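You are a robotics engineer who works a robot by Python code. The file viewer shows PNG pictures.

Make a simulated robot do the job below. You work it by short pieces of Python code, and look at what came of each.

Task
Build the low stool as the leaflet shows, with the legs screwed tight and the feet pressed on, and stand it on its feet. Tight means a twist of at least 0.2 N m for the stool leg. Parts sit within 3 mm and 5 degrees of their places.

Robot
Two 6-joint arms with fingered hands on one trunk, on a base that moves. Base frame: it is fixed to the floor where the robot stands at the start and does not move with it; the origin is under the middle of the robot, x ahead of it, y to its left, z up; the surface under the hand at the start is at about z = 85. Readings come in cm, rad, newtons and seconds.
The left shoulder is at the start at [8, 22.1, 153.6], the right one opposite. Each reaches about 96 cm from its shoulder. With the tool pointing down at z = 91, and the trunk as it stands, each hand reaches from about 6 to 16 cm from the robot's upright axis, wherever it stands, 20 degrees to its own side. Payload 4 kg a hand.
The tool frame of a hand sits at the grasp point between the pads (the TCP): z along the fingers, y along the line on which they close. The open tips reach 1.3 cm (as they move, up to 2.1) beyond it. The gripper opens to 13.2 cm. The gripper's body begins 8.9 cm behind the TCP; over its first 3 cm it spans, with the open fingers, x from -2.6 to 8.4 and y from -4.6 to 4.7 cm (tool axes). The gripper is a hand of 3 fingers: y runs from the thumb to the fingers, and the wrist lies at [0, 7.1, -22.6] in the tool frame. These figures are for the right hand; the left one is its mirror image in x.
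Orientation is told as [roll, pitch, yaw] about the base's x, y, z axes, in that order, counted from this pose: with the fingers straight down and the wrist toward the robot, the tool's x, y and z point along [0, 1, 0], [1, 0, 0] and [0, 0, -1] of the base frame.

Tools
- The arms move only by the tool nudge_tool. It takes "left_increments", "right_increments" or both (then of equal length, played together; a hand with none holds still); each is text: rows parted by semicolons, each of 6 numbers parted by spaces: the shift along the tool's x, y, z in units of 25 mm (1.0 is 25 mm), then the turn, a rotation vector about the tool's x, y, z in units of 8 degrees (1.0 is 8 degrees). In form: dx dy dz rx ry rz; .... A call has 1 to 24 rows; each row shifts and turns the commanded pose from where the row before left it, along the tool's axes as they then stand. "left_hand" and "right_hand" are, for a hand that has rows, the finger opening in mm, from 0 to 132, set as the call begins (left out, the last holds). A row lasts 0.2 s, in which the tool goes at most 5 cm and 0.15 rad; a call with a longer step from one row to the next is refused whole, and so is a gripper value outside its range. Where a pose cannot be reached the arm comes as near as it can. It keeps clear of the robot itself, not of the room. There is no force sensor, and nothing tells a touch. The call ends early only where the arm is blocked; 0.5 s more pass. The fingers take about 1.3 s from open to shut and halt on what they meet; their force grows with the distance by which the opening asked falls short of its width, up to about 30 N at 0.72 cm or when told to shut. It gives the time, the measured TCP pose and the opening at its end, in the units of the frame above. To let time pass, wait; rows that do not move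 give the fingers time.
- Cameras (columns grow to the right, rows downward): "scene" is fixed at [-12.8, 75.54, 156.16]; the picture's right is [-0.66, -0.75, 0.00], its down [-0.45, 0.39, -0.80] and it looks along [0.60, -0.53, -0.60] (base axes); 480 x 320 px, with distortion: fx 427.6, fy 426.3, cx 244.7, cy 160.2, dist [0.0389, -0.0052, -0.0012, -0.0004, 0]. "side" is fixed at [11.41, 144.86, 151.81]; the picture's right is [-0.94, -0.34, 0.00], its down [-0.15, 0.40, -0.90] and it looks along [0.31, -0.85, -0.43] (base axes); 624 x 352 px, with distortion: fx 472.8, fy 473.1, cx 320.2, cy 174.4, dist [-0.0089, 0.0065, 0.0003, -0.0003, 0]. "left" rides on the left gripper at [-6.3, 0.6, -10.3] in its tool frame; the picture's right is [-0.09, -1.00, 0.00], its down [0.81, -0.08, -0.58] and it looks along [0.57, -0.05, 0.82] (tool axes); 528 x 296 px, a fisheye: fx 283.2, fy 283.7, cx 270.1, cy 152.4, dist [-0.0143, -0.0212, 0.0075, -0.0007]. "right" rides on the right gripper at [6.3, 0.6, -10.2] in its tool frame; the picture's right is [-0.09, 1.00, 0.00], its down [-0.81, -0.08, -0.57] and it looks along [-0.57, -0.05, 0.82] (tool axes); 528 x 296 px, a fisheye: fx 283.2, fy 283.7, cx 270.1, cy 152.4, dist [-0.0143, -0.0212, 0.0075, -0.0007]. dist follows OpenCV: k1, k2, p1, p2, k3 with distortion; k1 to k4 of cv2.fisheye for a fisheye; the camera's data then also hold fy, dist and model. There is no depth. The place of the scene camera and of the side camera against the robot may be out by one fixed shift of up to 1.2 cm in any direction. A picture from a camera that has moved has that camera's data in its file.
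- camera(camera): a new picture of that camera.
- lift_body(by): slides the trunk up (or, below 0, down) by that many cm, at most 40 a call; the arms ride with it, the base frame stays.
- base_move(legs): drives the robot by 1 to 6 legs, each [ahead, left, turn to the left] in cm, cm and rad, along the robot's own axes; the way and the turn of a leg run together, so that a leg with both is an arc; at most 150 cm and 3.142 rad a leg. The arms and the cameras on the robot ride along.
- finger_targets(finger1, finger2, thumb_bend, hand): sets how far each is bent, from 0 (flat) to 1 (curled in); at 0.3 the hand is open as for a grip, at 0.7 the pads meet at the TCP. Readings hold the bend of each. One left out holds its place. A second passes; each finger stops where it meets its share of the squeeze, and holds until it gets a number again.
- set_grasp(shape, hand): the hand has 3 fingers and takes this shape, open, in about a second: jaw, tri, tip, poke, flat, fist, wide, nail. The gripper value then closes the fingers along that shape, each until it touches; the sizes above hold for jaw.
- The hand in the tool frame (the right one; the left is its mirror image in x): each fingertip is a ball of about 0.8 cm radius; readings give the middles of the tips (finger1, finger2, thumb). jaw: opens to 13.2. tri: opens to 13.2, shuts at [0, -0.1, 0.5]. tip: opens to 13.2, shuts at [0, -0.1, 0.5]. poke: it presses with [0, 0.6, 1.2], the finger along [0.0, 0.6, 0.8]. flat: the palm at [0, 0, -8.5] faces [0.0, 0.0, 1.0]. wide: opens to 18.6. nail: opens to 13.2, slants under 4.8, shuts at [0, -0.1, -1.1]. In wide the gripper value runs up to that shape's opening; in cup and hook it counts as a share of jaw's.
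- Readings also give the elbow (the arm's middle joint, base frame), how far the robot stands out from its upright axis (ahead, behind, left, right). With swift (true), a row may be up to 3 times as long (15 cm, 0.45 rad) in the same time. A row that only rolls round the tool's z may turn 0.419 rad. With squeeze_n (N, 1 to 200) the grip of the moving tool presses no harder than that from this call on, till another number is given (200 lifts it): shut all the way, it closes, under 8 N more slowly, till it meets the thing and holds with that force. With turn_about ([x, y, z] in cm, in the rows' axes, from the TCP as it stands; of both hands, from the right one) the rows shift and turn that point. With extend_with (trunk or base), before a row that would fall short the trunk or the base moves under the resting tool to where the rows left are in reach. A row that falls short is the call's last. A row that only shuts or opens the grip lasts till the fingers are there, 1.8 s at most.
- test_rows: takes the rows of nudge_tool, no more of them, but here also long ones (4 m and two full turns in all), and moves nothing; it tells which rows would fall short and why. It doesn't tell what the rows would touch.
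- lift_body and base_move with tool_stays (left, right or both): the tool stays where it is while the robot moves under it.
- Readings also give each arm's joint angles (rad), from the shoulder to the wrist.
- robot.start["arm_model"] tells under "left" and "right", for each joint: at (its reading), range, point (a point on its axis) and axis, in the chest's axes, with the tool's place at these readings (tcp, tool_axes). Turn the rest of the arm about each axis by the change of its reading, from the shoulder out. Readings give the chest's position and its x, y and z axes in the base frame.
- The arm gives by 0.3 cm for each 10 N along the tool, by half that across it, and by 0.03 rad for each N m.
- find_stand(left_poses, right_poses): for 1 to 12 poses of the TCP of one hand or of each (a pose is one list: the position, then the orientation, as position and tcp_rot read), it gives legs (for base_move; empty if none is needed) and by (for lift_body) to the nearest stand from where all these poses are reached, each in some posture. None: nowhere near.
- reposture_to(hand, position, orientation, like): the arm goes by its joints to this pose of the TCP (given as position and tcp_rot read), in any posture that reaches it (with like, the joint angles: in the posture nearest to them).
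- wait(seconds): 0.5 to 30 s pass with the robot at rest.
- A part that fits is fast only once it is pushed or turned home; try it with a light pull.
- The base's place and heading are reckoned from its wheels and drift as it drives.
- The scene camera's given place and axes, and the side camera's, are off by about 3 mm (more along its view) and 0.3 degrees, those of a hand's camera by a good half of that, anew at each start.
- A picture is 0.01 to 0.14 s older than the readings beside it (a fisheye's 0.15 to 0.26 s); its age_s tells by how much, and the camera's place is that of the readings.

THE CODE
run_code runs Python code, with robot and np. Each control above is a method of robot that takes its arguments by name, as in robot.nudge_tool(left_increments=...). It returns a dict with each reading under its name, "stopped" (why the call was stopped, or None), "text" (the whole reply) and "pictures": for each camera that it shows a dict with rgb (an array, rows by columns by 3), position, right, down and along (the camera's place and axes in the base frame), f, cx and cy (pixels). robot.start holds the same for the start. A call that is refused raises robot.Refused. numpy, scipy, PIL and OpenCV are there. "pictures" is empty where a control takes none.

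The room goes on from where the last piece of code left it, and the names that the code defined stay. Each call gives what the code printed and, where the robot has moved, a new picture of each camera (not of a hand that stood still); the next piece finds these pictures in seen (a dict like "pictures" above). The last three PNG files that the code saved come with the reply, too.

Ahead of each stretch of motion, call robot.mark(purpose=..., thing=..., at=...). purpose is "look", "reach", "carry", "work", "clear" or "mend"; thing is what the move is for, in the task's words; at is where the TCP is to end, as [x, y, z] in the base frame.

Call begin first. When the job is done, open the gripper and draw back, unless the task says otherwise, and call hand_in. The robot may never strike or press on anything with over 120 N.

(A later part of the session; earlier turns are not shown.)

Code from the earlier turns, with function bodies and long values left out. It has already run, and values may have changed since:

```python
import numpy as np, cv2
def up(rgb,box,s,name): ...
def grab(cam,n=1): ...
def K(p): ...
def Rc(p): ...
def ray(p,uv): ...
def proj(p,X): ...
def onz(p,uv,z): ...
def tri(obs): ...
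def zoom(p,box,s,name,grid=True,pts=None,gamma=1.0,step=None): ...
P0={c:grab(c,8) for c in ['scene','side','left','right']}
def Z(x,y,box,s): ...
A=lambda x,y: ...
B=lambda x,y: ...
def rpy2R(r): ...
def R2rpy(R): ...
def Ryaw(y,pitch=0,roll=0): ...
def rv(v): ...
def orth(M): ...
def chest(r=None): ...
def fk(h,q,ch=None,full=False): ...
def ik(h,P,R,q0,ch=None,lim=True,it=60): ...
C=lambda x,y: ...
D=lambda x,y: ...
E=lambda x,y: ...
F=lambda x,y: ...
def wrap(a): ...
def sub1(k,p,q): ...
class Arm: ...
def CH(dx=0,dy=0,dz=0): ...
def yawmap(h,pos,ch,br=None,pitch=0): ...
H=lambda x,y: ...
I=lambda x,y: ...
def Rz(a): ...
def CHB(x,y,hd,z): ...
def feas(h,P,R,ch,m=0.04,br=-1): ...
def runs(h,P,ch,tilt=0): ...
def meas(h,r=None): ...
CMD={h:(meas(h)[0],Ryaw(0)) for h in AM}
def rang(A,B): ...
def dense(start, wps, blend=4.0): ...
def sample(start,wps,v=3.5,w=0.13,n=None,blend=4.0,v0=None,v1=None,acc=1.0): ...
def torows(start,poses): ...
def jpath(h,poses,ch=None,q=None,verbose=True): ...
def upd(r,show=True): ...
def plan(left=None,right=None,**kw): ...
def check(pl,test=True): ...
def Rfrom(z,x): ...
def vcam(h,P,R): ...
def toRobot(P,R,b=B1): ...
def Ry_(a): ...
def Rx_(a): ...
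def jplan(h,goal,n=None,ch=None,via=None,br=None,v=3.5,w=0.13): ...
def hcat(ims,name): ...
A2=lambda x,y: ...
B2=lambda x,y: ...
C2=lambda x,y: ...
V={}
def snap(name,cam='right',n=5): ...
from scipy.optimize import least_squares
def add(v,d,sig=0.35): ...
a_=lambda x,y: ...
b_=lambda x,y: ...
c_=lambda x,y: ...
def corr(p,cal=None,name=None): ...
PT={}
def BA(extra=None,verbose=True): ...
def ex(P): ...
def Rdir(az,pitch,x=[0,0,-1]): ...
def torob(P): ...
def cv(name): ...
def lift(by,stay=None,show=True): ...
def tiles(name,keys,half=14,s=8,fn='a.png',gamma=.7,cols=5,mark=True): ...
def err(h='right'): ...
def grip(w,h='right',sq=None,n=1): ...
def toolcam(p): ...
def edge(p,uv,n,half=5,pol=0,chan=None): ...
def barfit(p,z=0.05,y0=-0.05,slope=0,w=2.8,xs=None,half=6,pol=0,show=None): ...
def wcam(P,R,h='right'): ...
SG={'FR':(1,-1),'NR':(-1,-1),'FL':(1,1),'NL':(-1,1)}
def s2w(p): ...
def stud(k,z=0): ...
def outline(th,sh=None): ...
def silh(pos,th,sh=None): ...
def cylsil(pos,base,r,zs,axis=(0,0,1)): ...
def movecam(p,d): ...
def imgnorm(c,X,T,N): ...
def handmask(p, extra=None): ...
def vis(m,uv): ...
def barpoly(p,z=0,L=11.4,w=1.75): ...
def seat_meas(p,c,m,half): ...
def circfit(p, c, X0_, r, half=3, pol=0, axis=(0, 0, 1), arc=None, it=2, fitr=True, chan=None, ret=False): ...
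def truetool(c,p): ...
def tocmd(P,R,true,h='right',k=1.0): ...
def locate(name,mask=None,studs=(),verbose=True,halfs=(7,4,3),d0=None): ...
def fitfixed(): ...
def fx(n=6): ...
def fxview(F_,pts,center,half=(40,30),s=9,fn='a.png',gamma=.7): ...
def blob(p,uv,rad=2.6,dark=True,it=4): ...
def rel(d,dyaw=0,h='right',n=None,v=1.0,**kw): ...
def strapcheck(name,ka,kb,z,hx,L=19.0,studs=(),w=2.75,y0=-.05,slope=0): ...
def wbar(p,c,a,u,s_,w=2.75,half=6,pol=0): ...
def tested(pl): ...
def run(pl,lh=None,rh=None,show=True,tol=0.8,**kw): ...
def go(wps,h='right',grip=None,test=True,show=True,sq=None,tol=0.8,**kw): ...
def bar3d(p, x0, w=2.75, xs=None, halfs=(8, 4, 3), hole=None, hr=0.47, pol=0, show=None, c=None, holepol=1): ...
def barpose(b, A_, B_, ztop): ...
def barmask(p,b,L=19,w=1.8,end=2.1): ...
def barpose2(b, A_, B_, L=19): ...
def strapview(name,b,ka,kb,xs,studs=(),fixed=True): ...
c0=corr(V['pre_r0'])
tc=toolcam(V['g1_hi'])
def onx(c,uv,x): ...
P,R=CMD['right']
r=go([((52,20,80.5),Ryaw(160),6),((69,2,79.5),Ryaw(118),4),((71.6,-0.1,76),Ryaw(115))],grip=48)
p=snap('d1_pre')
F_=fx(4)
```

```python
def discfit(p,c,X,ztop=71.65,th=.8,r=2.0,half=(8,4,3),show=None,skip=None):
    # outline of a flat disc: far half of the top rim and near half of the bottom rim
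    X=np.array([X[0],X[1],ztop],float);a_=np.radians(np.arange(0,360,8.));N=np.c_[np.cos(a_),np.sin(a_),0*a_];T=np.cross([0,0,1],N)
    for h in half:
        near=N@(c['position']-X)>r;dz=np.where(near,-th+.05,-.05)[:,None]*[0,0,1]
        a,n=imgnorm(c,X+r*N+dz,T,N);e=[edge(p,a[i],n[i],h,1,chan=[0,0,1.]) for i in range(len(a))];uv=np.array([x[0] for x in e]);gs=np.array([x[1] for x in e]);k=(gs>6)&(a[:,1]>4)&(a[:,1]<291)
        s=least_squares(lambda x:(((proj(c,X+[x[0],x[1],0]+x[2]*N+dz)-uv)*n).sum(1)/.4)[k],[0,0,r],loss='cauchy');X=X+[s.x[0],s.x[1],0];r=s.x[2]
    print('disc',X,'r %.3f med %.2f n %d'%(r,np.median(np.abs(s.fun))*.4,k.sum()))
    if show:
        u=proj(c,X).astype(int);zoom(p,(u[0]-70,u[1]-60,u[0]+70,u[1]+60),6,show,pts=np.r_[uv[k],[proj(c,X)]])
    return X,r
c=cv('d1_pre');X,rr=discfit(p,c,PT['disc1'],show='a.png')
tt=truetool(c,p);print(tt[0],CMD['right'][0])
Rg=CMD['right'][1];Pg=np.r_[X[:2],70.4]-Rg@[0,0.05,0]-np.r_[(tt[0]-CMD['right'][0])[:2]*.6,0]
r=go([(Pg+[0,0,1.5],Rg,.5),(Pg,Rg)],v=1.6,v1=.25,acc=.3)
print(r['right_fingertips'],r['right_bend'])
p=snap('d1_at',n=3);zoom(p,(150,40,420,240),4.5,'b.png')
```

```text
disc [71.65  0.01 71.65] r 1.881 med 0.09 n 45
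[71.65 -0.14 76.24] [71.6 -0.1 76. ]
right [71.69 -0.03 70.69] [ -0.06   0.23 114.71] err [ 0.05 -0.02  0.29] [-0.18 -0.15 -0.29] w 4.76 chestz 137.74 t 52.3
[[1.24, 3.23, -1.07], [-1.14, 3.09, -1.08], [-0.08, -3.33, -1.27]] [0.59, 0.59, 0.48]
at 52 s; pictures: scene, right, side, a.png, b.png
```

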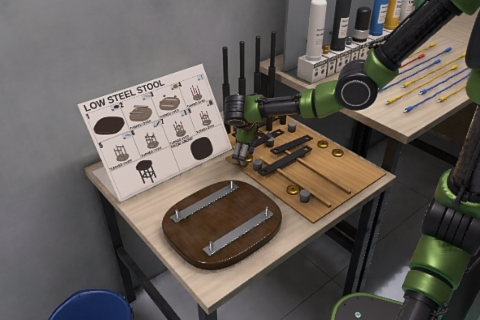

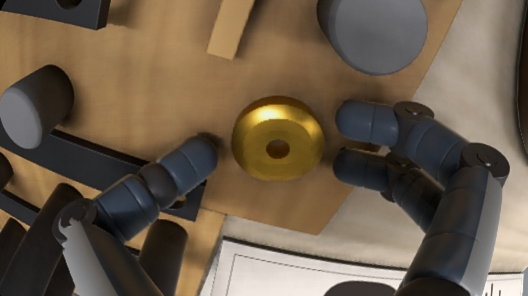

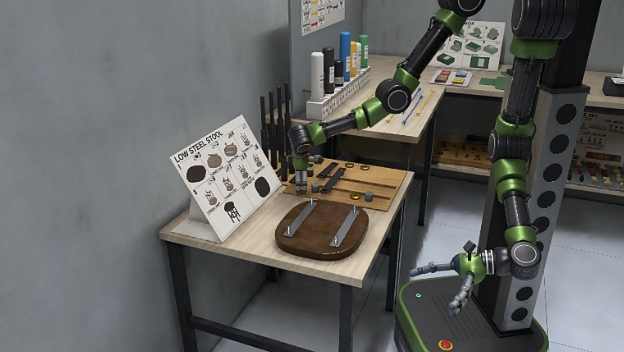

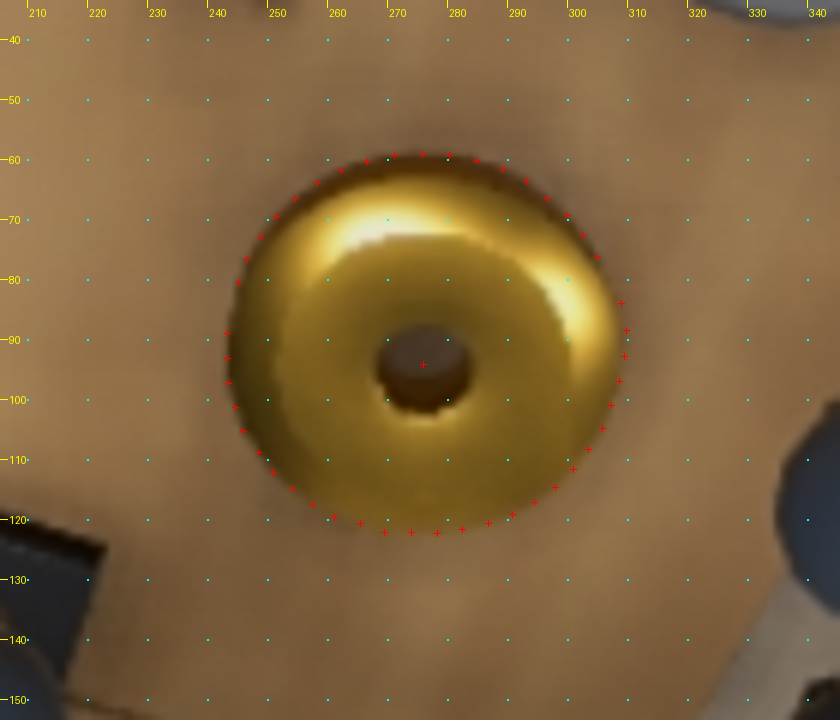

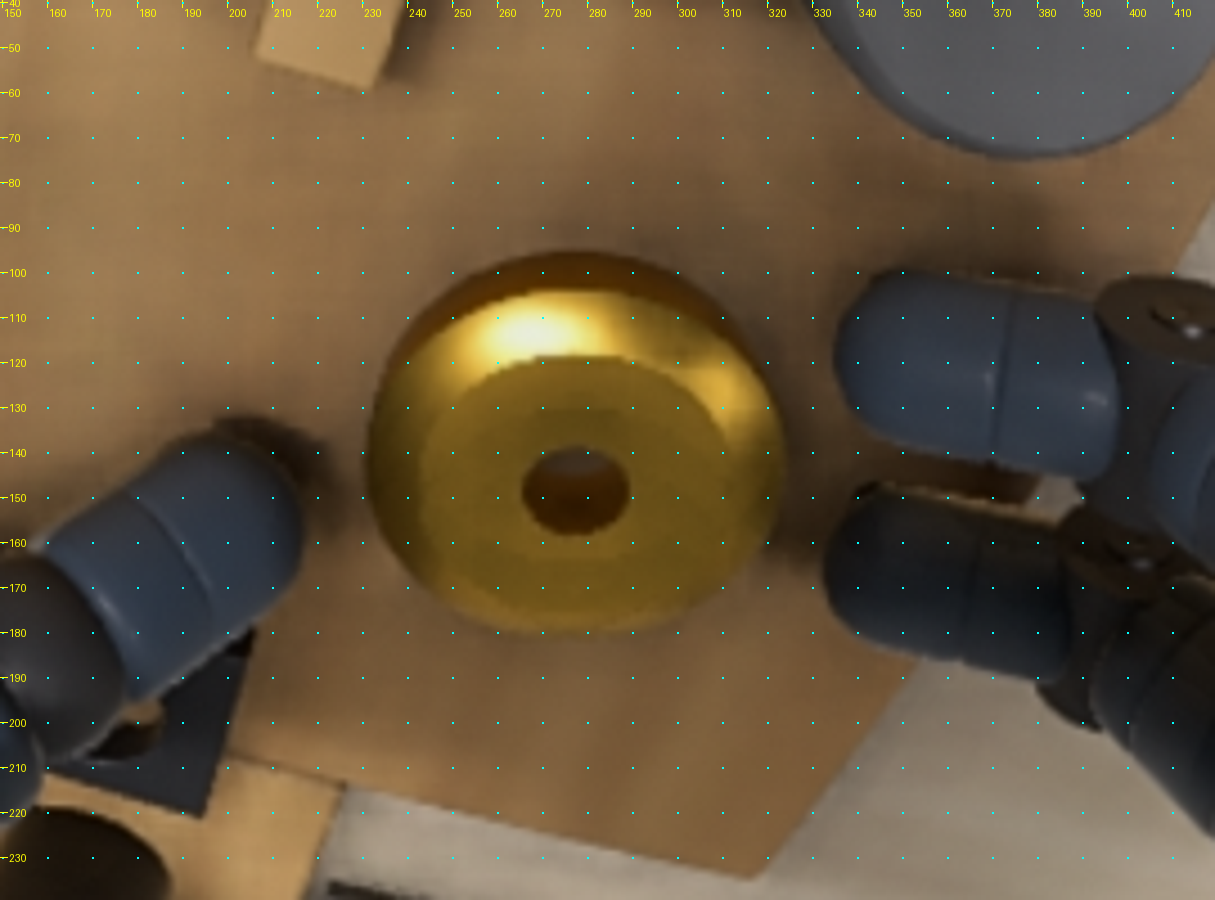

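```python
r=rel([0,0,-.17],n=1);print(r['right_fingertips'])
r=grip(0,sq=5)
p=snap('d1_grip',n=3);zoom(p,(150,40,420,240),4.5,'b.png')
F_=fx(4);fxview(F_,None,(71.6,0,73),half=(22,22),s=14,fn='a.png')
```

```text
right [71.68  0.01 70.7 ] [ -0.17   0.29 114.53] err [0.04 0.02 0.47] [-0.19 -0.28 -0.47] w 4.81 chestz 137.65 t 53.1
[[1.24, 3.23, -1.07], [-1.19, 3.13, -1.15], [-0.02, -3.25, -1.24]]
right [71.91 -0.05 70.57] [ -0.11   0.52 114.71] err [ 0.27 -0.04  0.34] [-0.42 -0.32 -0.29] w 3.07 chestz 137.65 t 54.3
tips [[1.19, 2.2, -0.99], [-1.12, 1.88, -1.16], [-0.01, -2.73, -1.2]] bend [0.67, 0.69, 0.48]
at 54 s; pictures: scene, right, side, b.png, a.png
```

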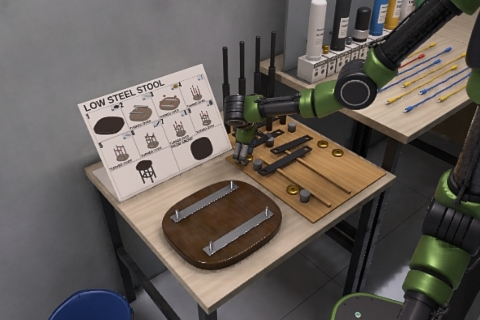

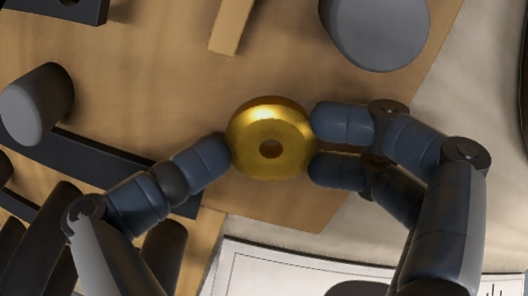

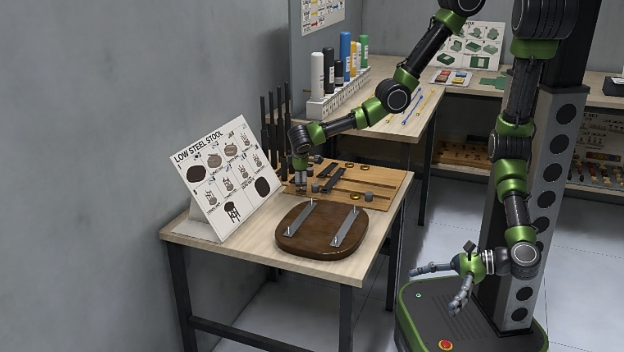

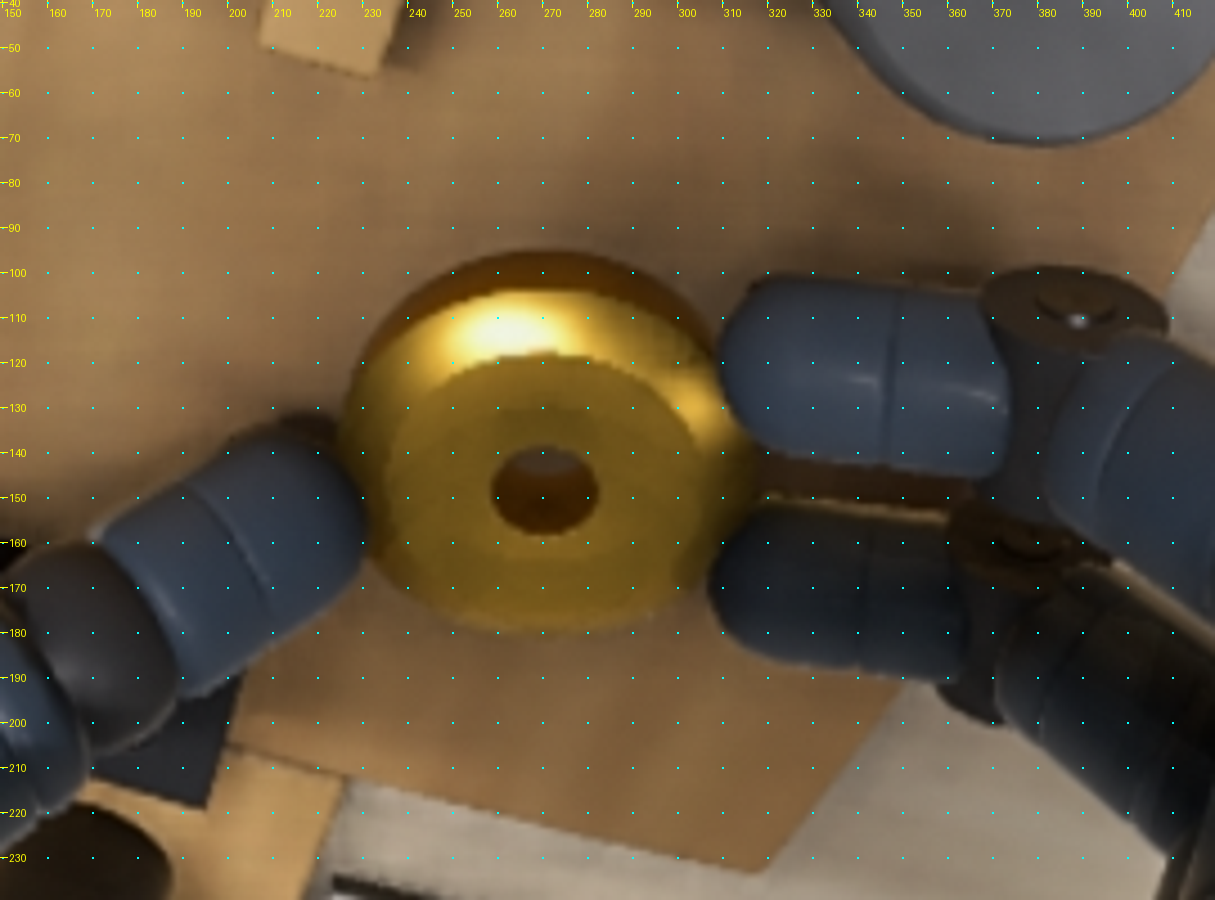

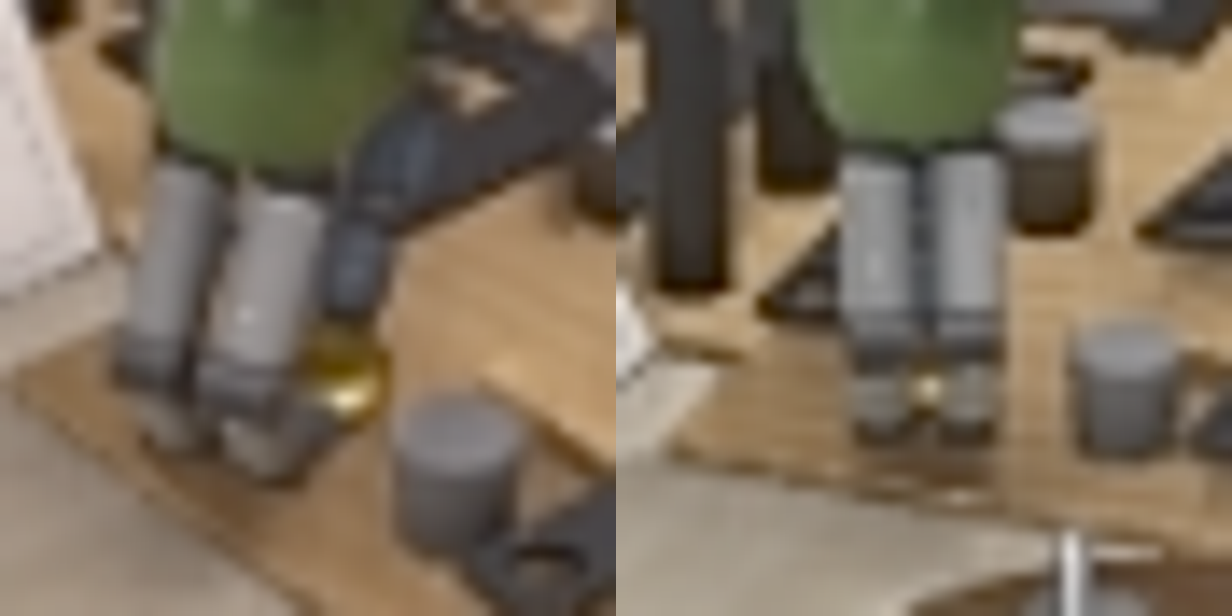

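```python
robot.mark(purpose='carry',thing='first brass disc',at=[61.7,14.7,73.6])
r=rel([0,0,5.0],v=.8);print(r['right_fingertips'],r['right_bend'])
p=snap('d1_up',n=3);zoom(p,(150,40,420,240),4.5,'b.png')
F_=fx(4);fxview(F_,None,(71.6,0,77),half=(22,22),s=14,fn='a.png')
```

```text
right [71.55  0.32 75.19] [  0.11   0.06 114.71] err [-0.09  0.33 -0.04] [-0.1   0.08 -0.29] w 0.0 chestz 137.78 t 56.3
[[1.15, 0.51, -1.06], [-1.18, 0.42, -1.11], [0.03, -0.92, -1.18]] [0.76, 0.76, 0.58]
at 56 s; pictures: scene, right, side, b.png, a.png
```

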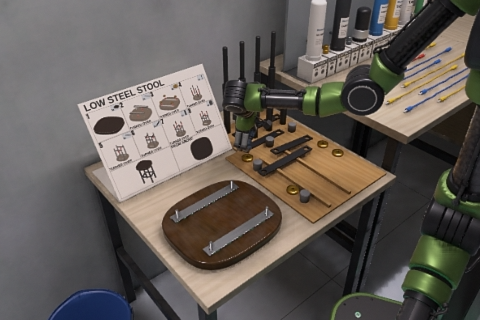

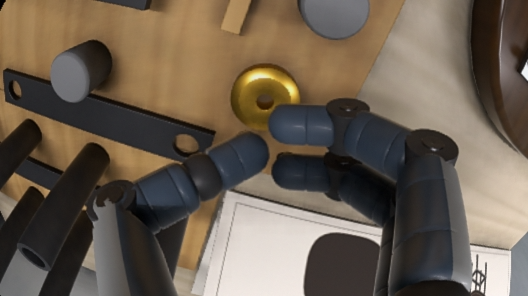

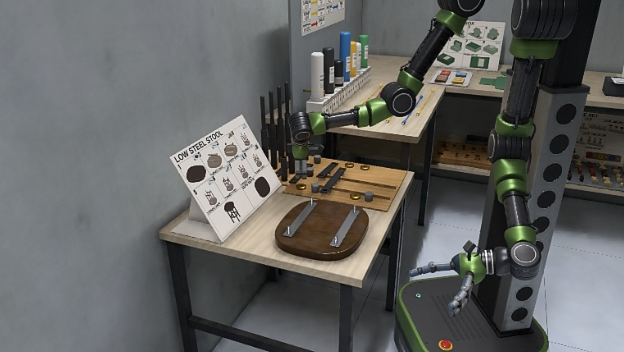

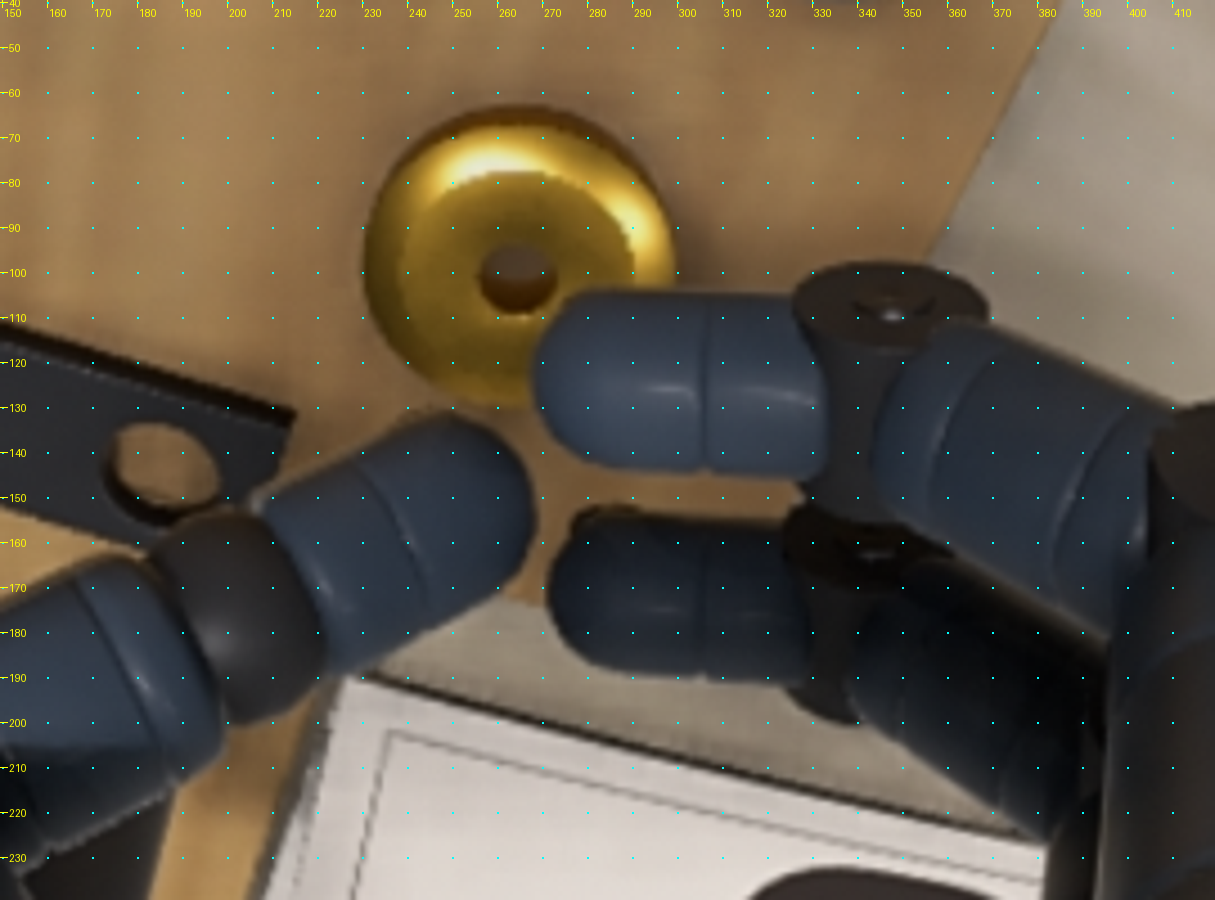

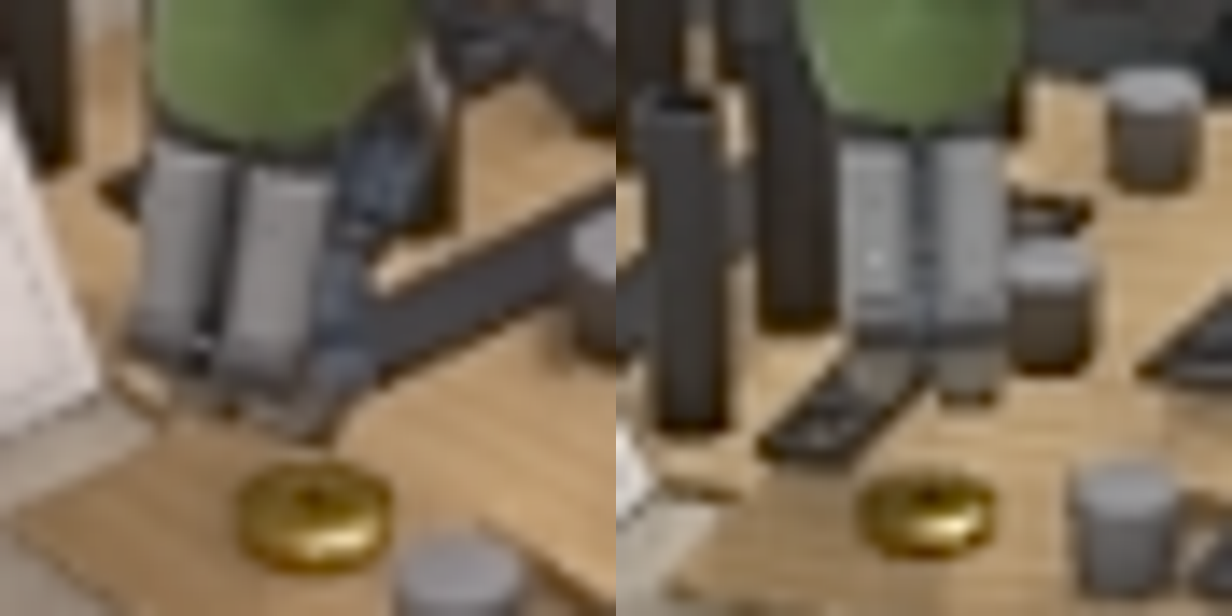

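```python
p=V['d1_at'];c=cv('d1_at')
Xh,rh=circfit(p,c,[71.65,0.01,71.68],.48,half=4);print('hole',Xh,rh)
Xf,rf=circfit(p,c,Xh,1.42,half=3);print('flat',Xf,rf)
d=c['position']-Xh;d[2]=0;d/=np.linalg.norm(d);s_=np.cross([0,0,1],d)
for nm,v_ in [('bottom',95.3),('wall top',103.8),('flat',118.3)]:
    for R_ in (1.88,1.43):
        zs=np.arange(70,72.2,.01);vv=proj(c,np.array([np.r_[(Xh+d*R_)[:2],z] for z in zs]))[:,1];print(nm,R_,zs[np.argmin(np.abs(vv-v_))].round(2),end='; ')
    print()
for z in (71.0,71.3,71.5): print(z,np.linalg.norm(onz(c,[230.7,141],z)-onz(c,[324.3,141],z))/2)
zs=np.arange(70,72.2,.01);vv=proj(c,np.array([np.r_[(Xh-d*rh)[:2],z] for z in zs]))[:,1];print('hole bottom',zs[np.argmin(np.abs(vv-144.3))])
print('true tool',truetool(c,p)[0])
zoom(V['g1_at'],(330,185,400,250),12,'a.png',gamma=.8,step=5)
zoom(V['d1_up'],(225,95,345,205),9,'b.png',gamma=.45,step=10)
```

```text
hole [71.82  0.02 71.68] 0.47245214570050087
flat [71.83  0.03 71.68] 1.4140219607077644
bottom 1.88 70.67; bottom 1.43 70.0; 
wall top 1.88 71.46; wall top 1.43 70.51; 
flat 1.88 72.2; flat 1.43 71.76; 
71.0 1.9880923996131603
71.3 1.9285098065635293
71.5 1.8887880778637778
hole bottom 70.63000000000032
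true tool [71.83 -0.09 70.7 ]
at 56 s; pictures: a.png, b.png
```

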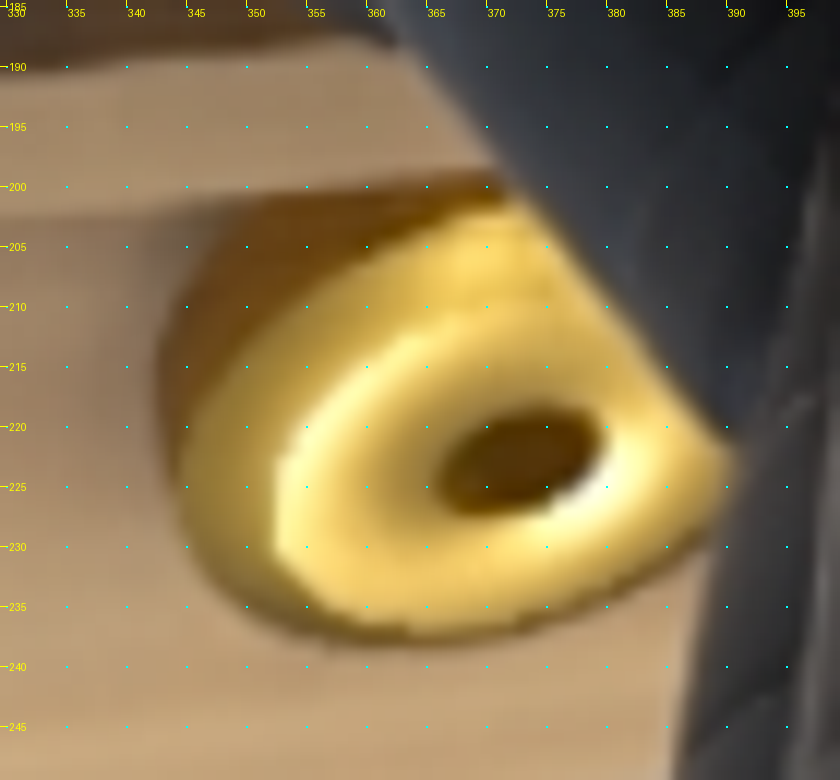

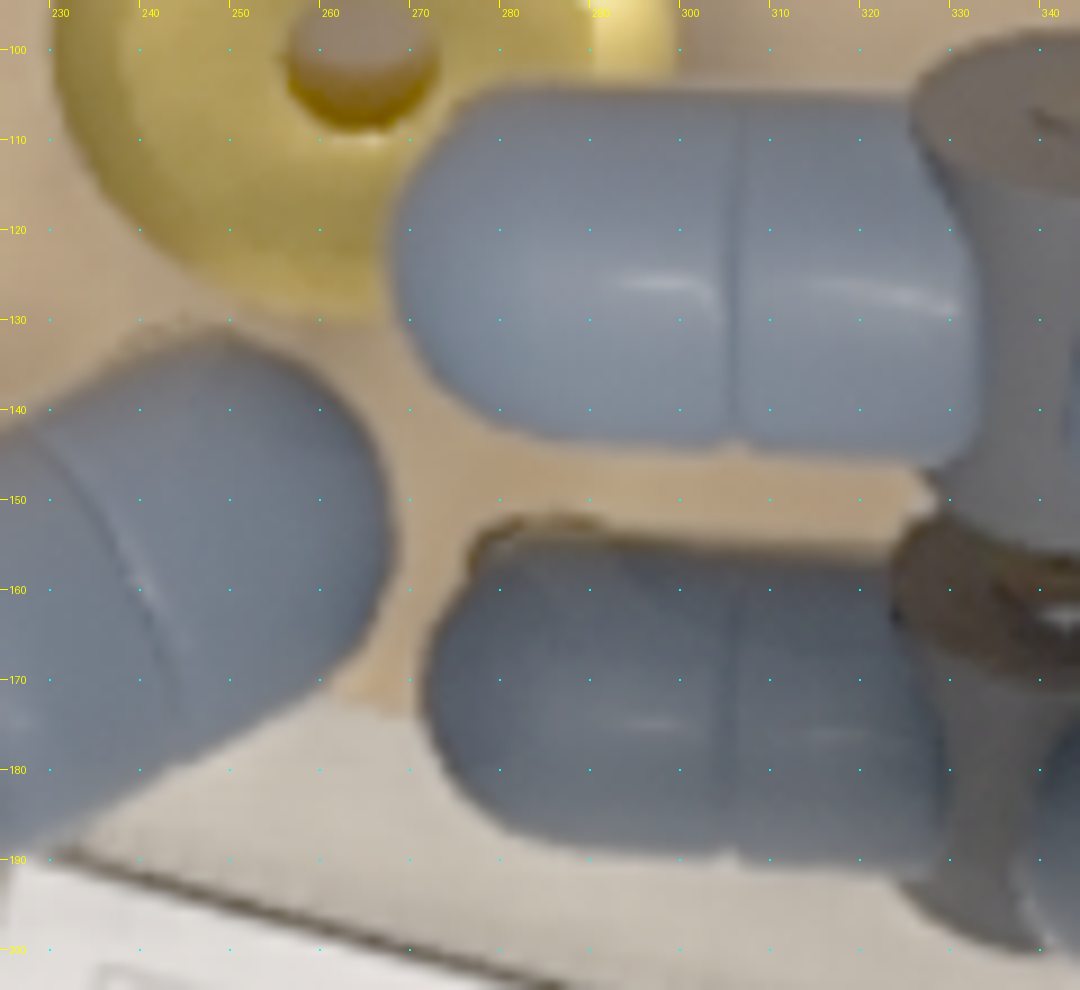

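```python
p=V['d1_up'];c=cv('d1_up');Xh,rh=circfit(p,c,onz(c,[264.5,100.8],71.68),.475,half=3);tt=truetool(c,p);print(Xh,rh,tt[0],CMD['right'][0])
robot.mark(purpose='mend',thing='first brass disc',at=[float(Xh[0]),float(Xh[1]),71.9])
r=robot.set_grasp(shape='jaw',hand='right');upd(r,['right'])
Rg=Ryaw(115)@rv(np.radians([0,0,0]))
Pg=np.r_[Xh[:2],71.55]-Rg@[0,0.1,0]-[0,0.08,0]
P,R=CMD['right']
r=go([(np.r_[Pg[:2],75.0],Rg,.1),(Pg,Rg)],v=.8,v0=.05,acc=.04,v1=.25,grip=46)
print(r['right_fingertips'],r['right_bend'])
p=snap('d1_at2',n=3);zoom(p,(150,40,420,240),4.5,'b.png')
c=cv('d1_at2');print(circfit(p,c,Xh,.475,half=5),truetool(c,p)[0])
```

```text
[71.95 -0.3  71.68] 0.4733811014781759 [71.71  0.14 75.31] [71.64 -0.01 75.23]
right [71.58  0.31 75.2 ] [  0.11   0.06 114.71] err [-0.06  0.32 -0.03] [-0.1   0.08 -0.29] w 13.18 chestz 137.78 t 57.2
right [71.9  -0.39 72.17] [  0.11   0.17 114.71] err [-0.09  0.08  0.62] [-0.2   0.03 -0.29] w 4.67 chestz 137.76 t 62.4
[[1.18, 2.94, 0.53], [-1.26, 2.98, 0.51], [0.02, -3.12, 0.44]] [0.57, 0.57, 0.56]
(array([71.9 , -0.32, 71.68]), np.float64(0.4643269462946343)) [72.   -0.43 72.2 ]
at 62 s; pictures: scene, right, side, b.png
```

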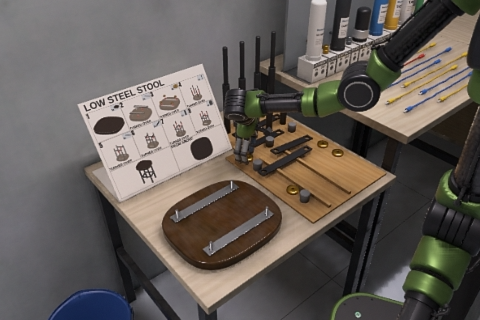

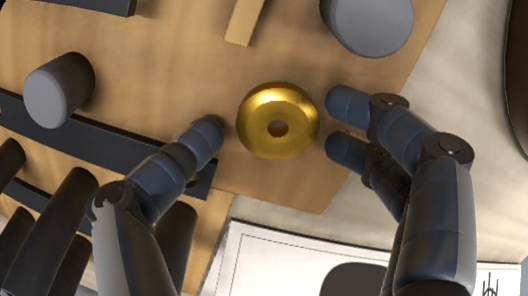

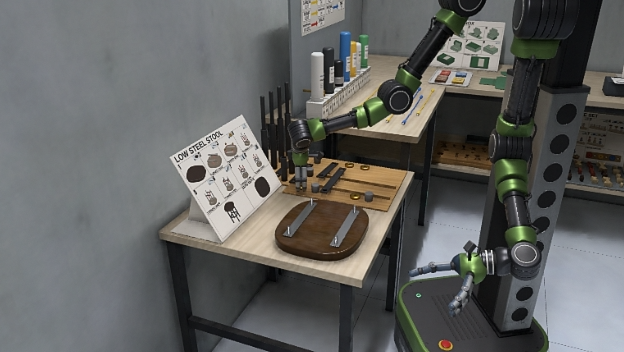

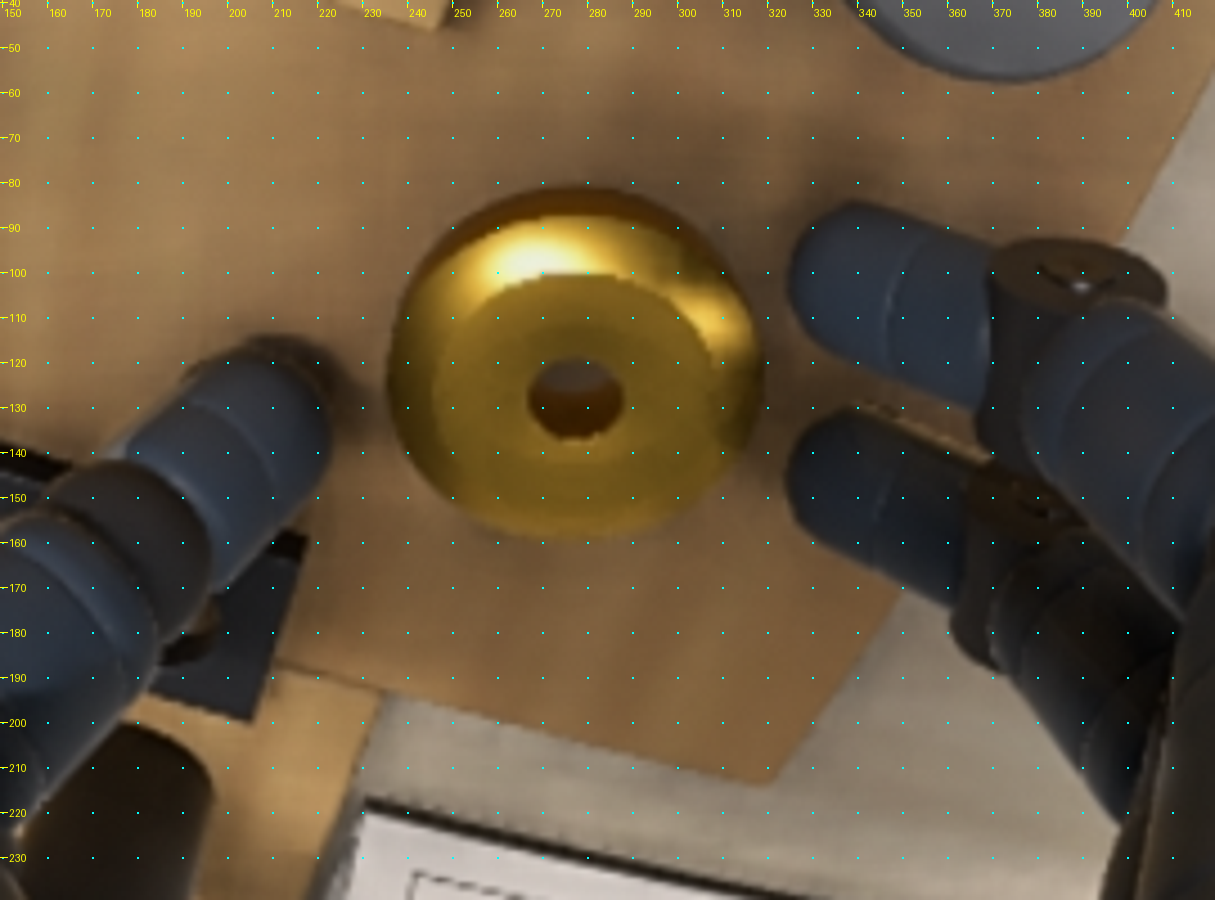

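```python
def disc3d(p,X0_,R=1.9,show=None,arcs=None,verbose=True,rf=1.42,rh=.473):
    # level disc in the tool frame: centre of its top face, from hole, flat rim and outline
    c=toolcam(p);X=np.array(X0_,float);a_=np.radians(np.arange(0,360,8.));N=np.c_[np.cos(a_),np.sin(a_),0*a_];T=np.cross([0,0,1],N)
    for h in (7,4,2.5):
        near=N@(c['position']-X)>R;dz=np.where(near,1.0,.24)[:,None]*[0,0,1]
        M=np.r_[R*N+dz,rh*N[::2]];TT=np.r_[T,T[::2]];NN=np.r_[N,N[::2]]
        a,n=imgnorm(c,X+M,TT,NN);e=[edge(p,a[i],n[i],h,1,chan=[0,0,1.] if i<len(N) else [.3,.9,0]) for i in range(len(a))];uv=np.array([x[0] for x in e]);gs=np.array([x[1] for x in e]);k=gs>3
        k[:len(N)]&=(np.abs(N[:,1])<.5)|(arcs=='all')
        s=least_squares(lambda x:(((proj(c,x+M)-uv)*n).sum(1)/.3)[k],X,loss='cauchy');X=s.x
    if verbose:print('disc in tool',X,'med %.2f n %d'%(np.median(np.abs(s.fun))*.3,k.sum()))
    if show:
        u=proj(c,X).astype(int);zoom(p,(u[0]-90,u[1]-70,u[0]+90,u[1]+60),6,show,pts=np.r_[uv[k],[proj(c,X)]])
    return X
for v,z in [('d1_pre',4.5),('d1_at',-1),('d1_at2',.6)]:
    p=V[v];tt=truetool(cv(v),p);Xw=np.array([71.7,0,71.68]) if v!='d1_at2' else Xh
    X=disc3d(p,tt[1].T@(Xw-tt[0]),arcs='all',show='a.png');print(v,'tcp z',p['tcp'][0][2],tt[0][2],'disc top z by reading',tt[0][2]-X[2])
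X=disc3d(V['d1_grip'],[0,-.27,-1.05])
print(robot.nudge_tool.__doc__)
```

```text
disc in tool [-0.17  0.14  4.58] med 0.19 n 68
d1_pre tcp z 76.22 76.23653610851126 disc top z by reading 71.65441047261909
disc in tool [-0.04  0.09 -0.98] med 0.15 n 62
d1_at tcp z 70.69 70.69751541098289 disc top z by reading 71.68202846229588
disc in tool [-0.02  0.13  0.59] med 0.19 n 68
d1_at2 tcp z 72.17 72.19921024763349 disc top z by reading 71.61058044574058
disc in tool [-0.02 -0.18 -0.96] med 0.10 n 37
None
at 62 s; pictures: a.png
```

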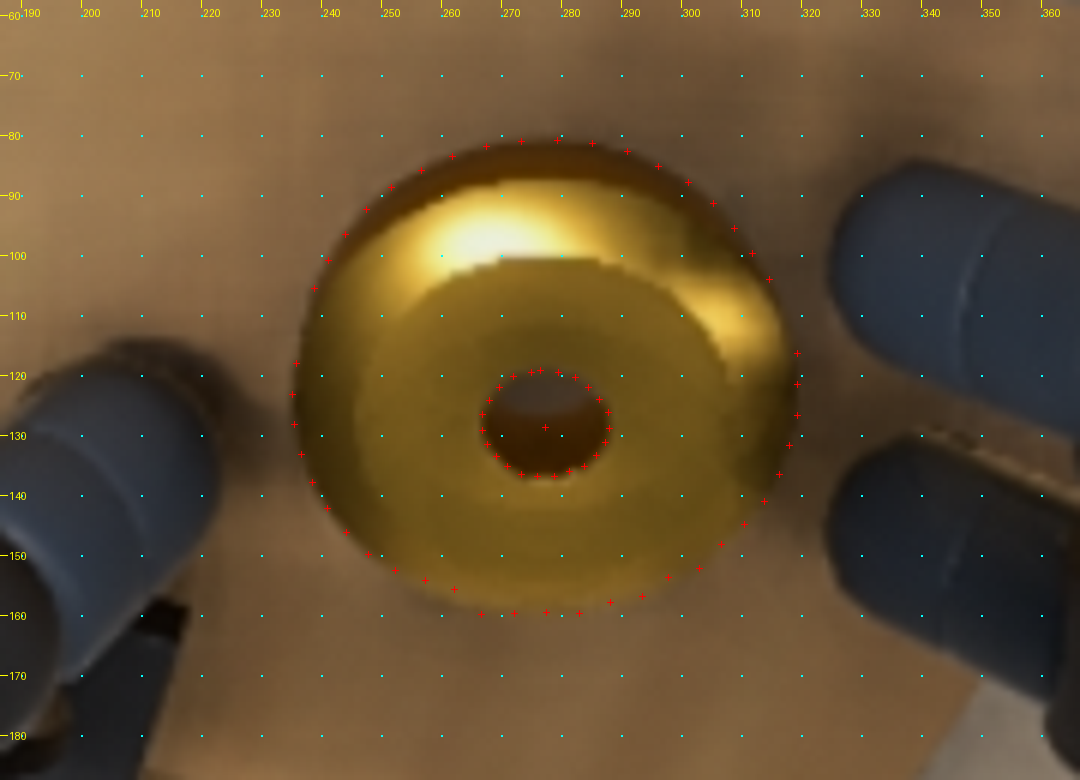

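```python
P,R=CMD['right']
r=go([(P+[0,0,.33],R@rv(np.radians([-1.3,0,0])))],n=2,v=.3)
r=grip(0,sq=6)
p=snap('d1_grip2',n=3);X=disc3d(p,[0,0,.55],show='a.png')
```

```text
right [71.77 -0.5  72.29] [ -0.17  -0.86 114.31] err [-0.22 -0.03  0.41] [-0.33 -0.34 -0.7 ] w 4.63 chestz 137.72 t 63.4
right [71.99 -0.46 72.29] [ -0.06  -0.63 114.36] err [0.   0.01 0.41] [-0.58 -0.33 -0.64] w 3.71 chestz 137.72 t 64.2
tips [[1.22, 2.35, 0.5], [-1.26, 2.33, 0.5], [-0.03, -2.94, 0.37]] bend [0.61, 0.61, 0.57]
disc in tool [-0.13 -0.3   0.73] med 0.22 n 38
at 65 s; pictures: scene, right, side, a.png
```

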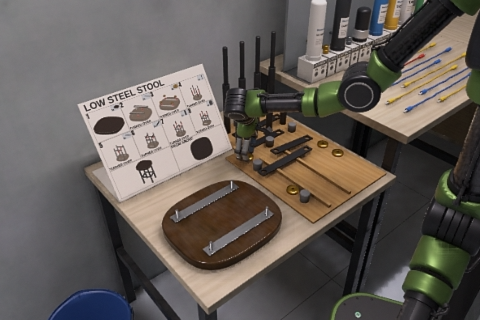

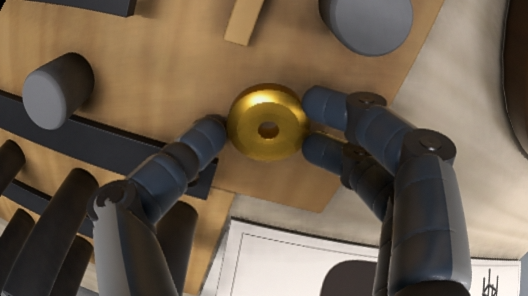

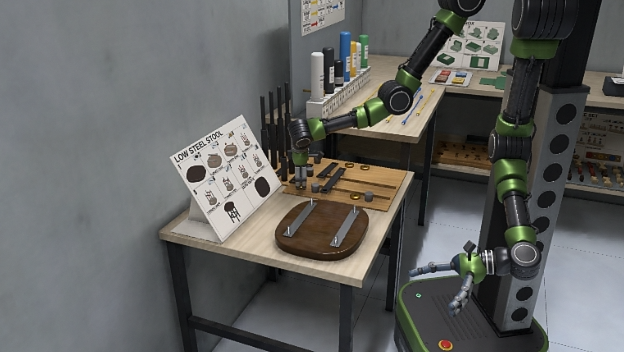

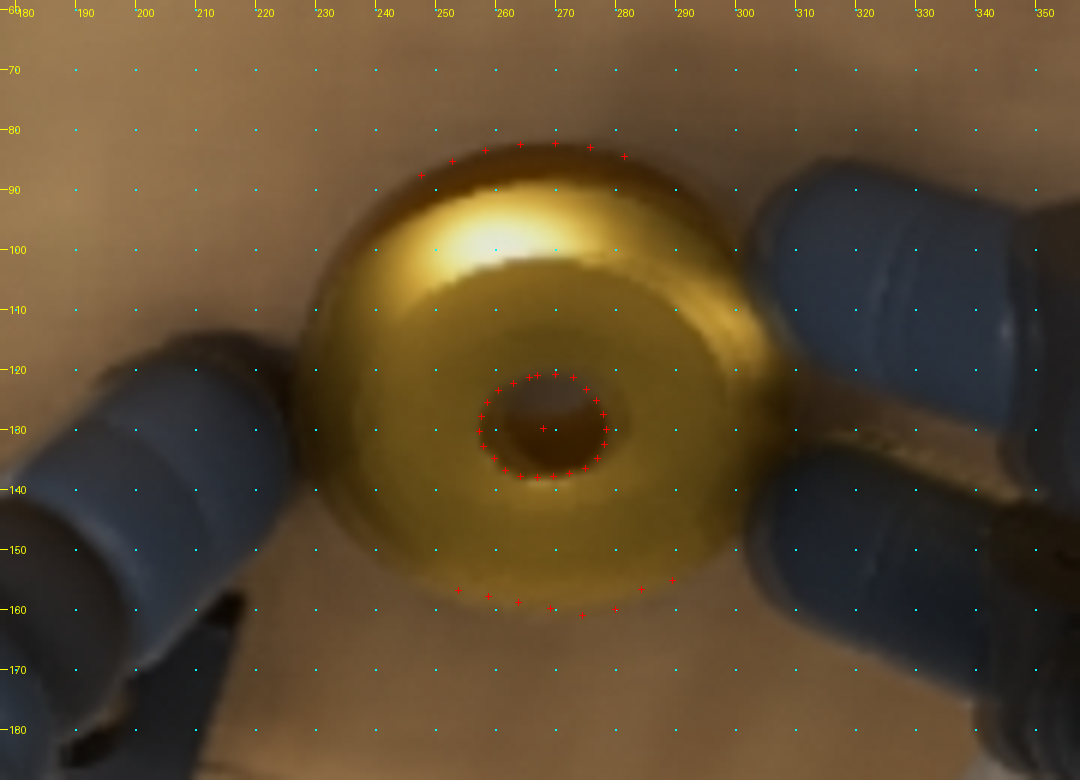

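```python
p=snap('d1_grip3',n=2);X=disc3d(p,X)
r=robot.camera(camera='right');print(r.keys())
r=rel([0,0,1.3],v=.3);print(r['right_fingertips'],r['right_bend'])
for i in range(2):
    rr=robot.camera(camera='right');p=dict(rr['pictures']['right']);p['f32']=p['rgb'].astype(float);p['cam']='right';X=disc3d(p,X,show='a.png');print(rr.get('clock'))
```

```text
disc in tool [-0.14 -0.3   0.76] med 0.17 n 38
dict_keys(['stopped', 'text', 'taken', 'pictures'])
right [71.98 -0.38 73.17] [  0.    -1.32 114.48] err [-0.01  0.09 -0.01] [ 0.02  0.01 -0.52] w 1.99 chestz 137.71 t 66.2
[[1.17, 1.08, 0.51], [-1.15, 1.04, 0.49], [0.06, -2.39, 0.37]] [0.68, 0.68, 0.6]
disc in tool [ 0.7  -0.4  -0.64] med 0.24 n 15
None
disc in tool [ 0.72 -0.37 -0.66] med 0.26 n 14
None
at 67 s; pictures: scene, right, side, a.png
```

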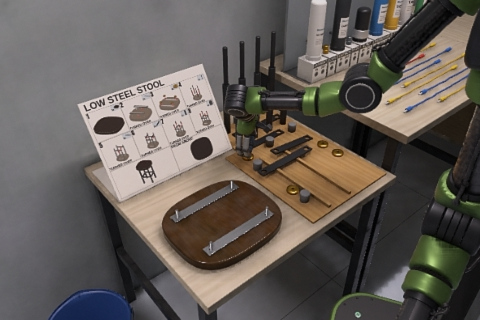

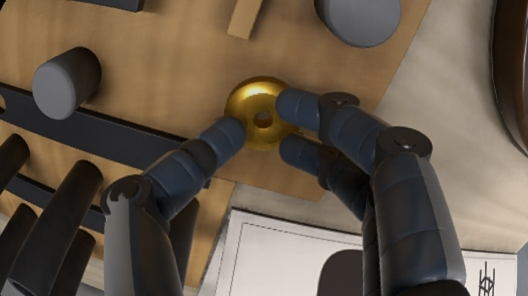

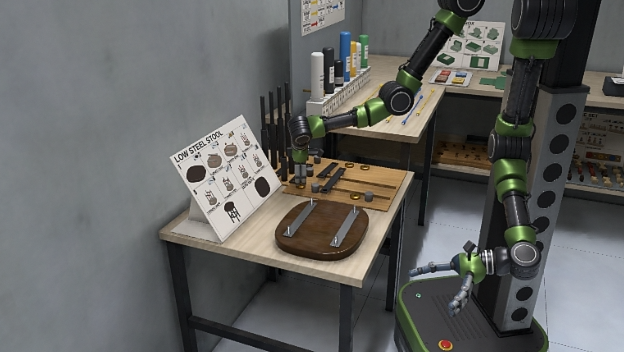

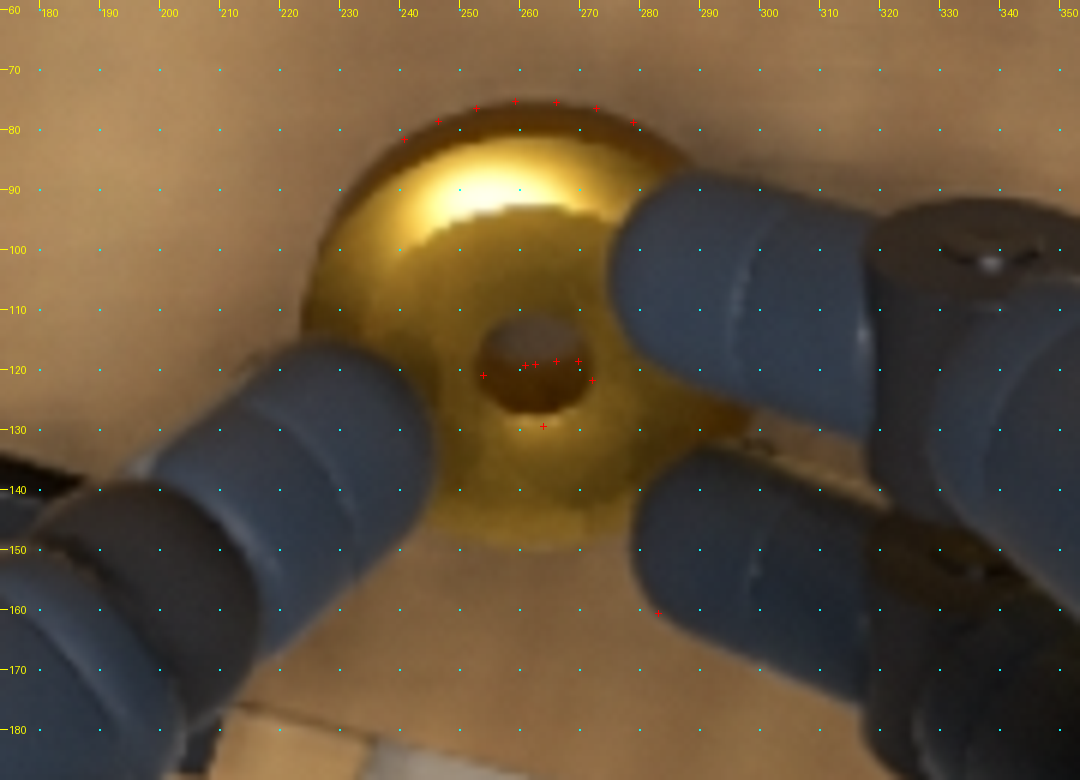

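```python
p=snap('d1_up2',n=3);c=cv('d1_up2');Xh,rh=circfit(p,c,onz(c,[262.5,119.3],71.68),.475,half=3);tt=truetool(c,p);print(Xh,rh,tt[0],CMD['right'][0],p['tcp'][0])
Rg=Ryaw(115)@rv(np.radians([-2.0,0,0]))
Pg=np.r_[(Xh-Rg@[0,0.08,0.5])[:2],71.4]
P,R=CMD['right']
r=go([(P+[0,0,.6],R,.1),(np.r_[Pg[:2],73.8],Rg,.1),(Pg,Rg)],v=.5,v0=.3,acc=.1,v1=.25,grip=43,tol=1.2)
print(r['right_fingertips'],r['right_bend'])
p=snap('d1_at3',n=2);X=disc3d(p,[0,0.05,.5],arcs='all')
r=grip(0,sq=20)
r=robot.wait(seconds=.5);upd(r,['right']);print(r['right_fingertips'])
p=snap('d1_grip4',n=2);X=disc3d(p,X,show='a.png')
```

```text
[72.32 -0.87 71.68] 0.47052660814183545 [72.06 -0.42 73.32] [71.99 -0.47 73.18] [71.98 -0.38 73.17]
right [72.47 -0.94 72.18] [  0.    -1.03 114.59] err [0.11 0.02 0.78] [-0.88 -0.41 -0.41] w 4.36 chestz 137.86 t 69.0
[[1.15, 2.99, 0.54], [-1.21, 2.91, 0.47], [0.02, -2.9, 0.28]] [0.57, 0.57, 0.57]
disc in tool [0.13 0.11 0.64] med 0.19 n 66
right [72.38 -0.78 72.33] [ -0.11  -1.2  114.65] err [0.02 0.18 0.93] [-0.68 -0.44 -0.35] w 3.29 chestz 137.85 t 70.4
tips [[1.16, 2.12, 0.51], [-1.14, 1.6, 0.57], [0.01, -2.97, 0.27]] bend [0.62, 0.65, 0.56]
right [72.58 -1.03 72.11] [ -0.    -1.15 114.59] err [ 0.22 -0.07  0.71] [-0.78 -0.36 -0.41] w 3.17 chestz 137.72 t 70.9
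[[1.2, 1.75, 0.35], [-1.21, 1.37, 0.41], [-0.03, -2.88, 0.2]]
disc in tool [ 0.1  -0.44  0.63] med 0.16 n 38
at 71 s; pictures: scene, right, side, a.png
```

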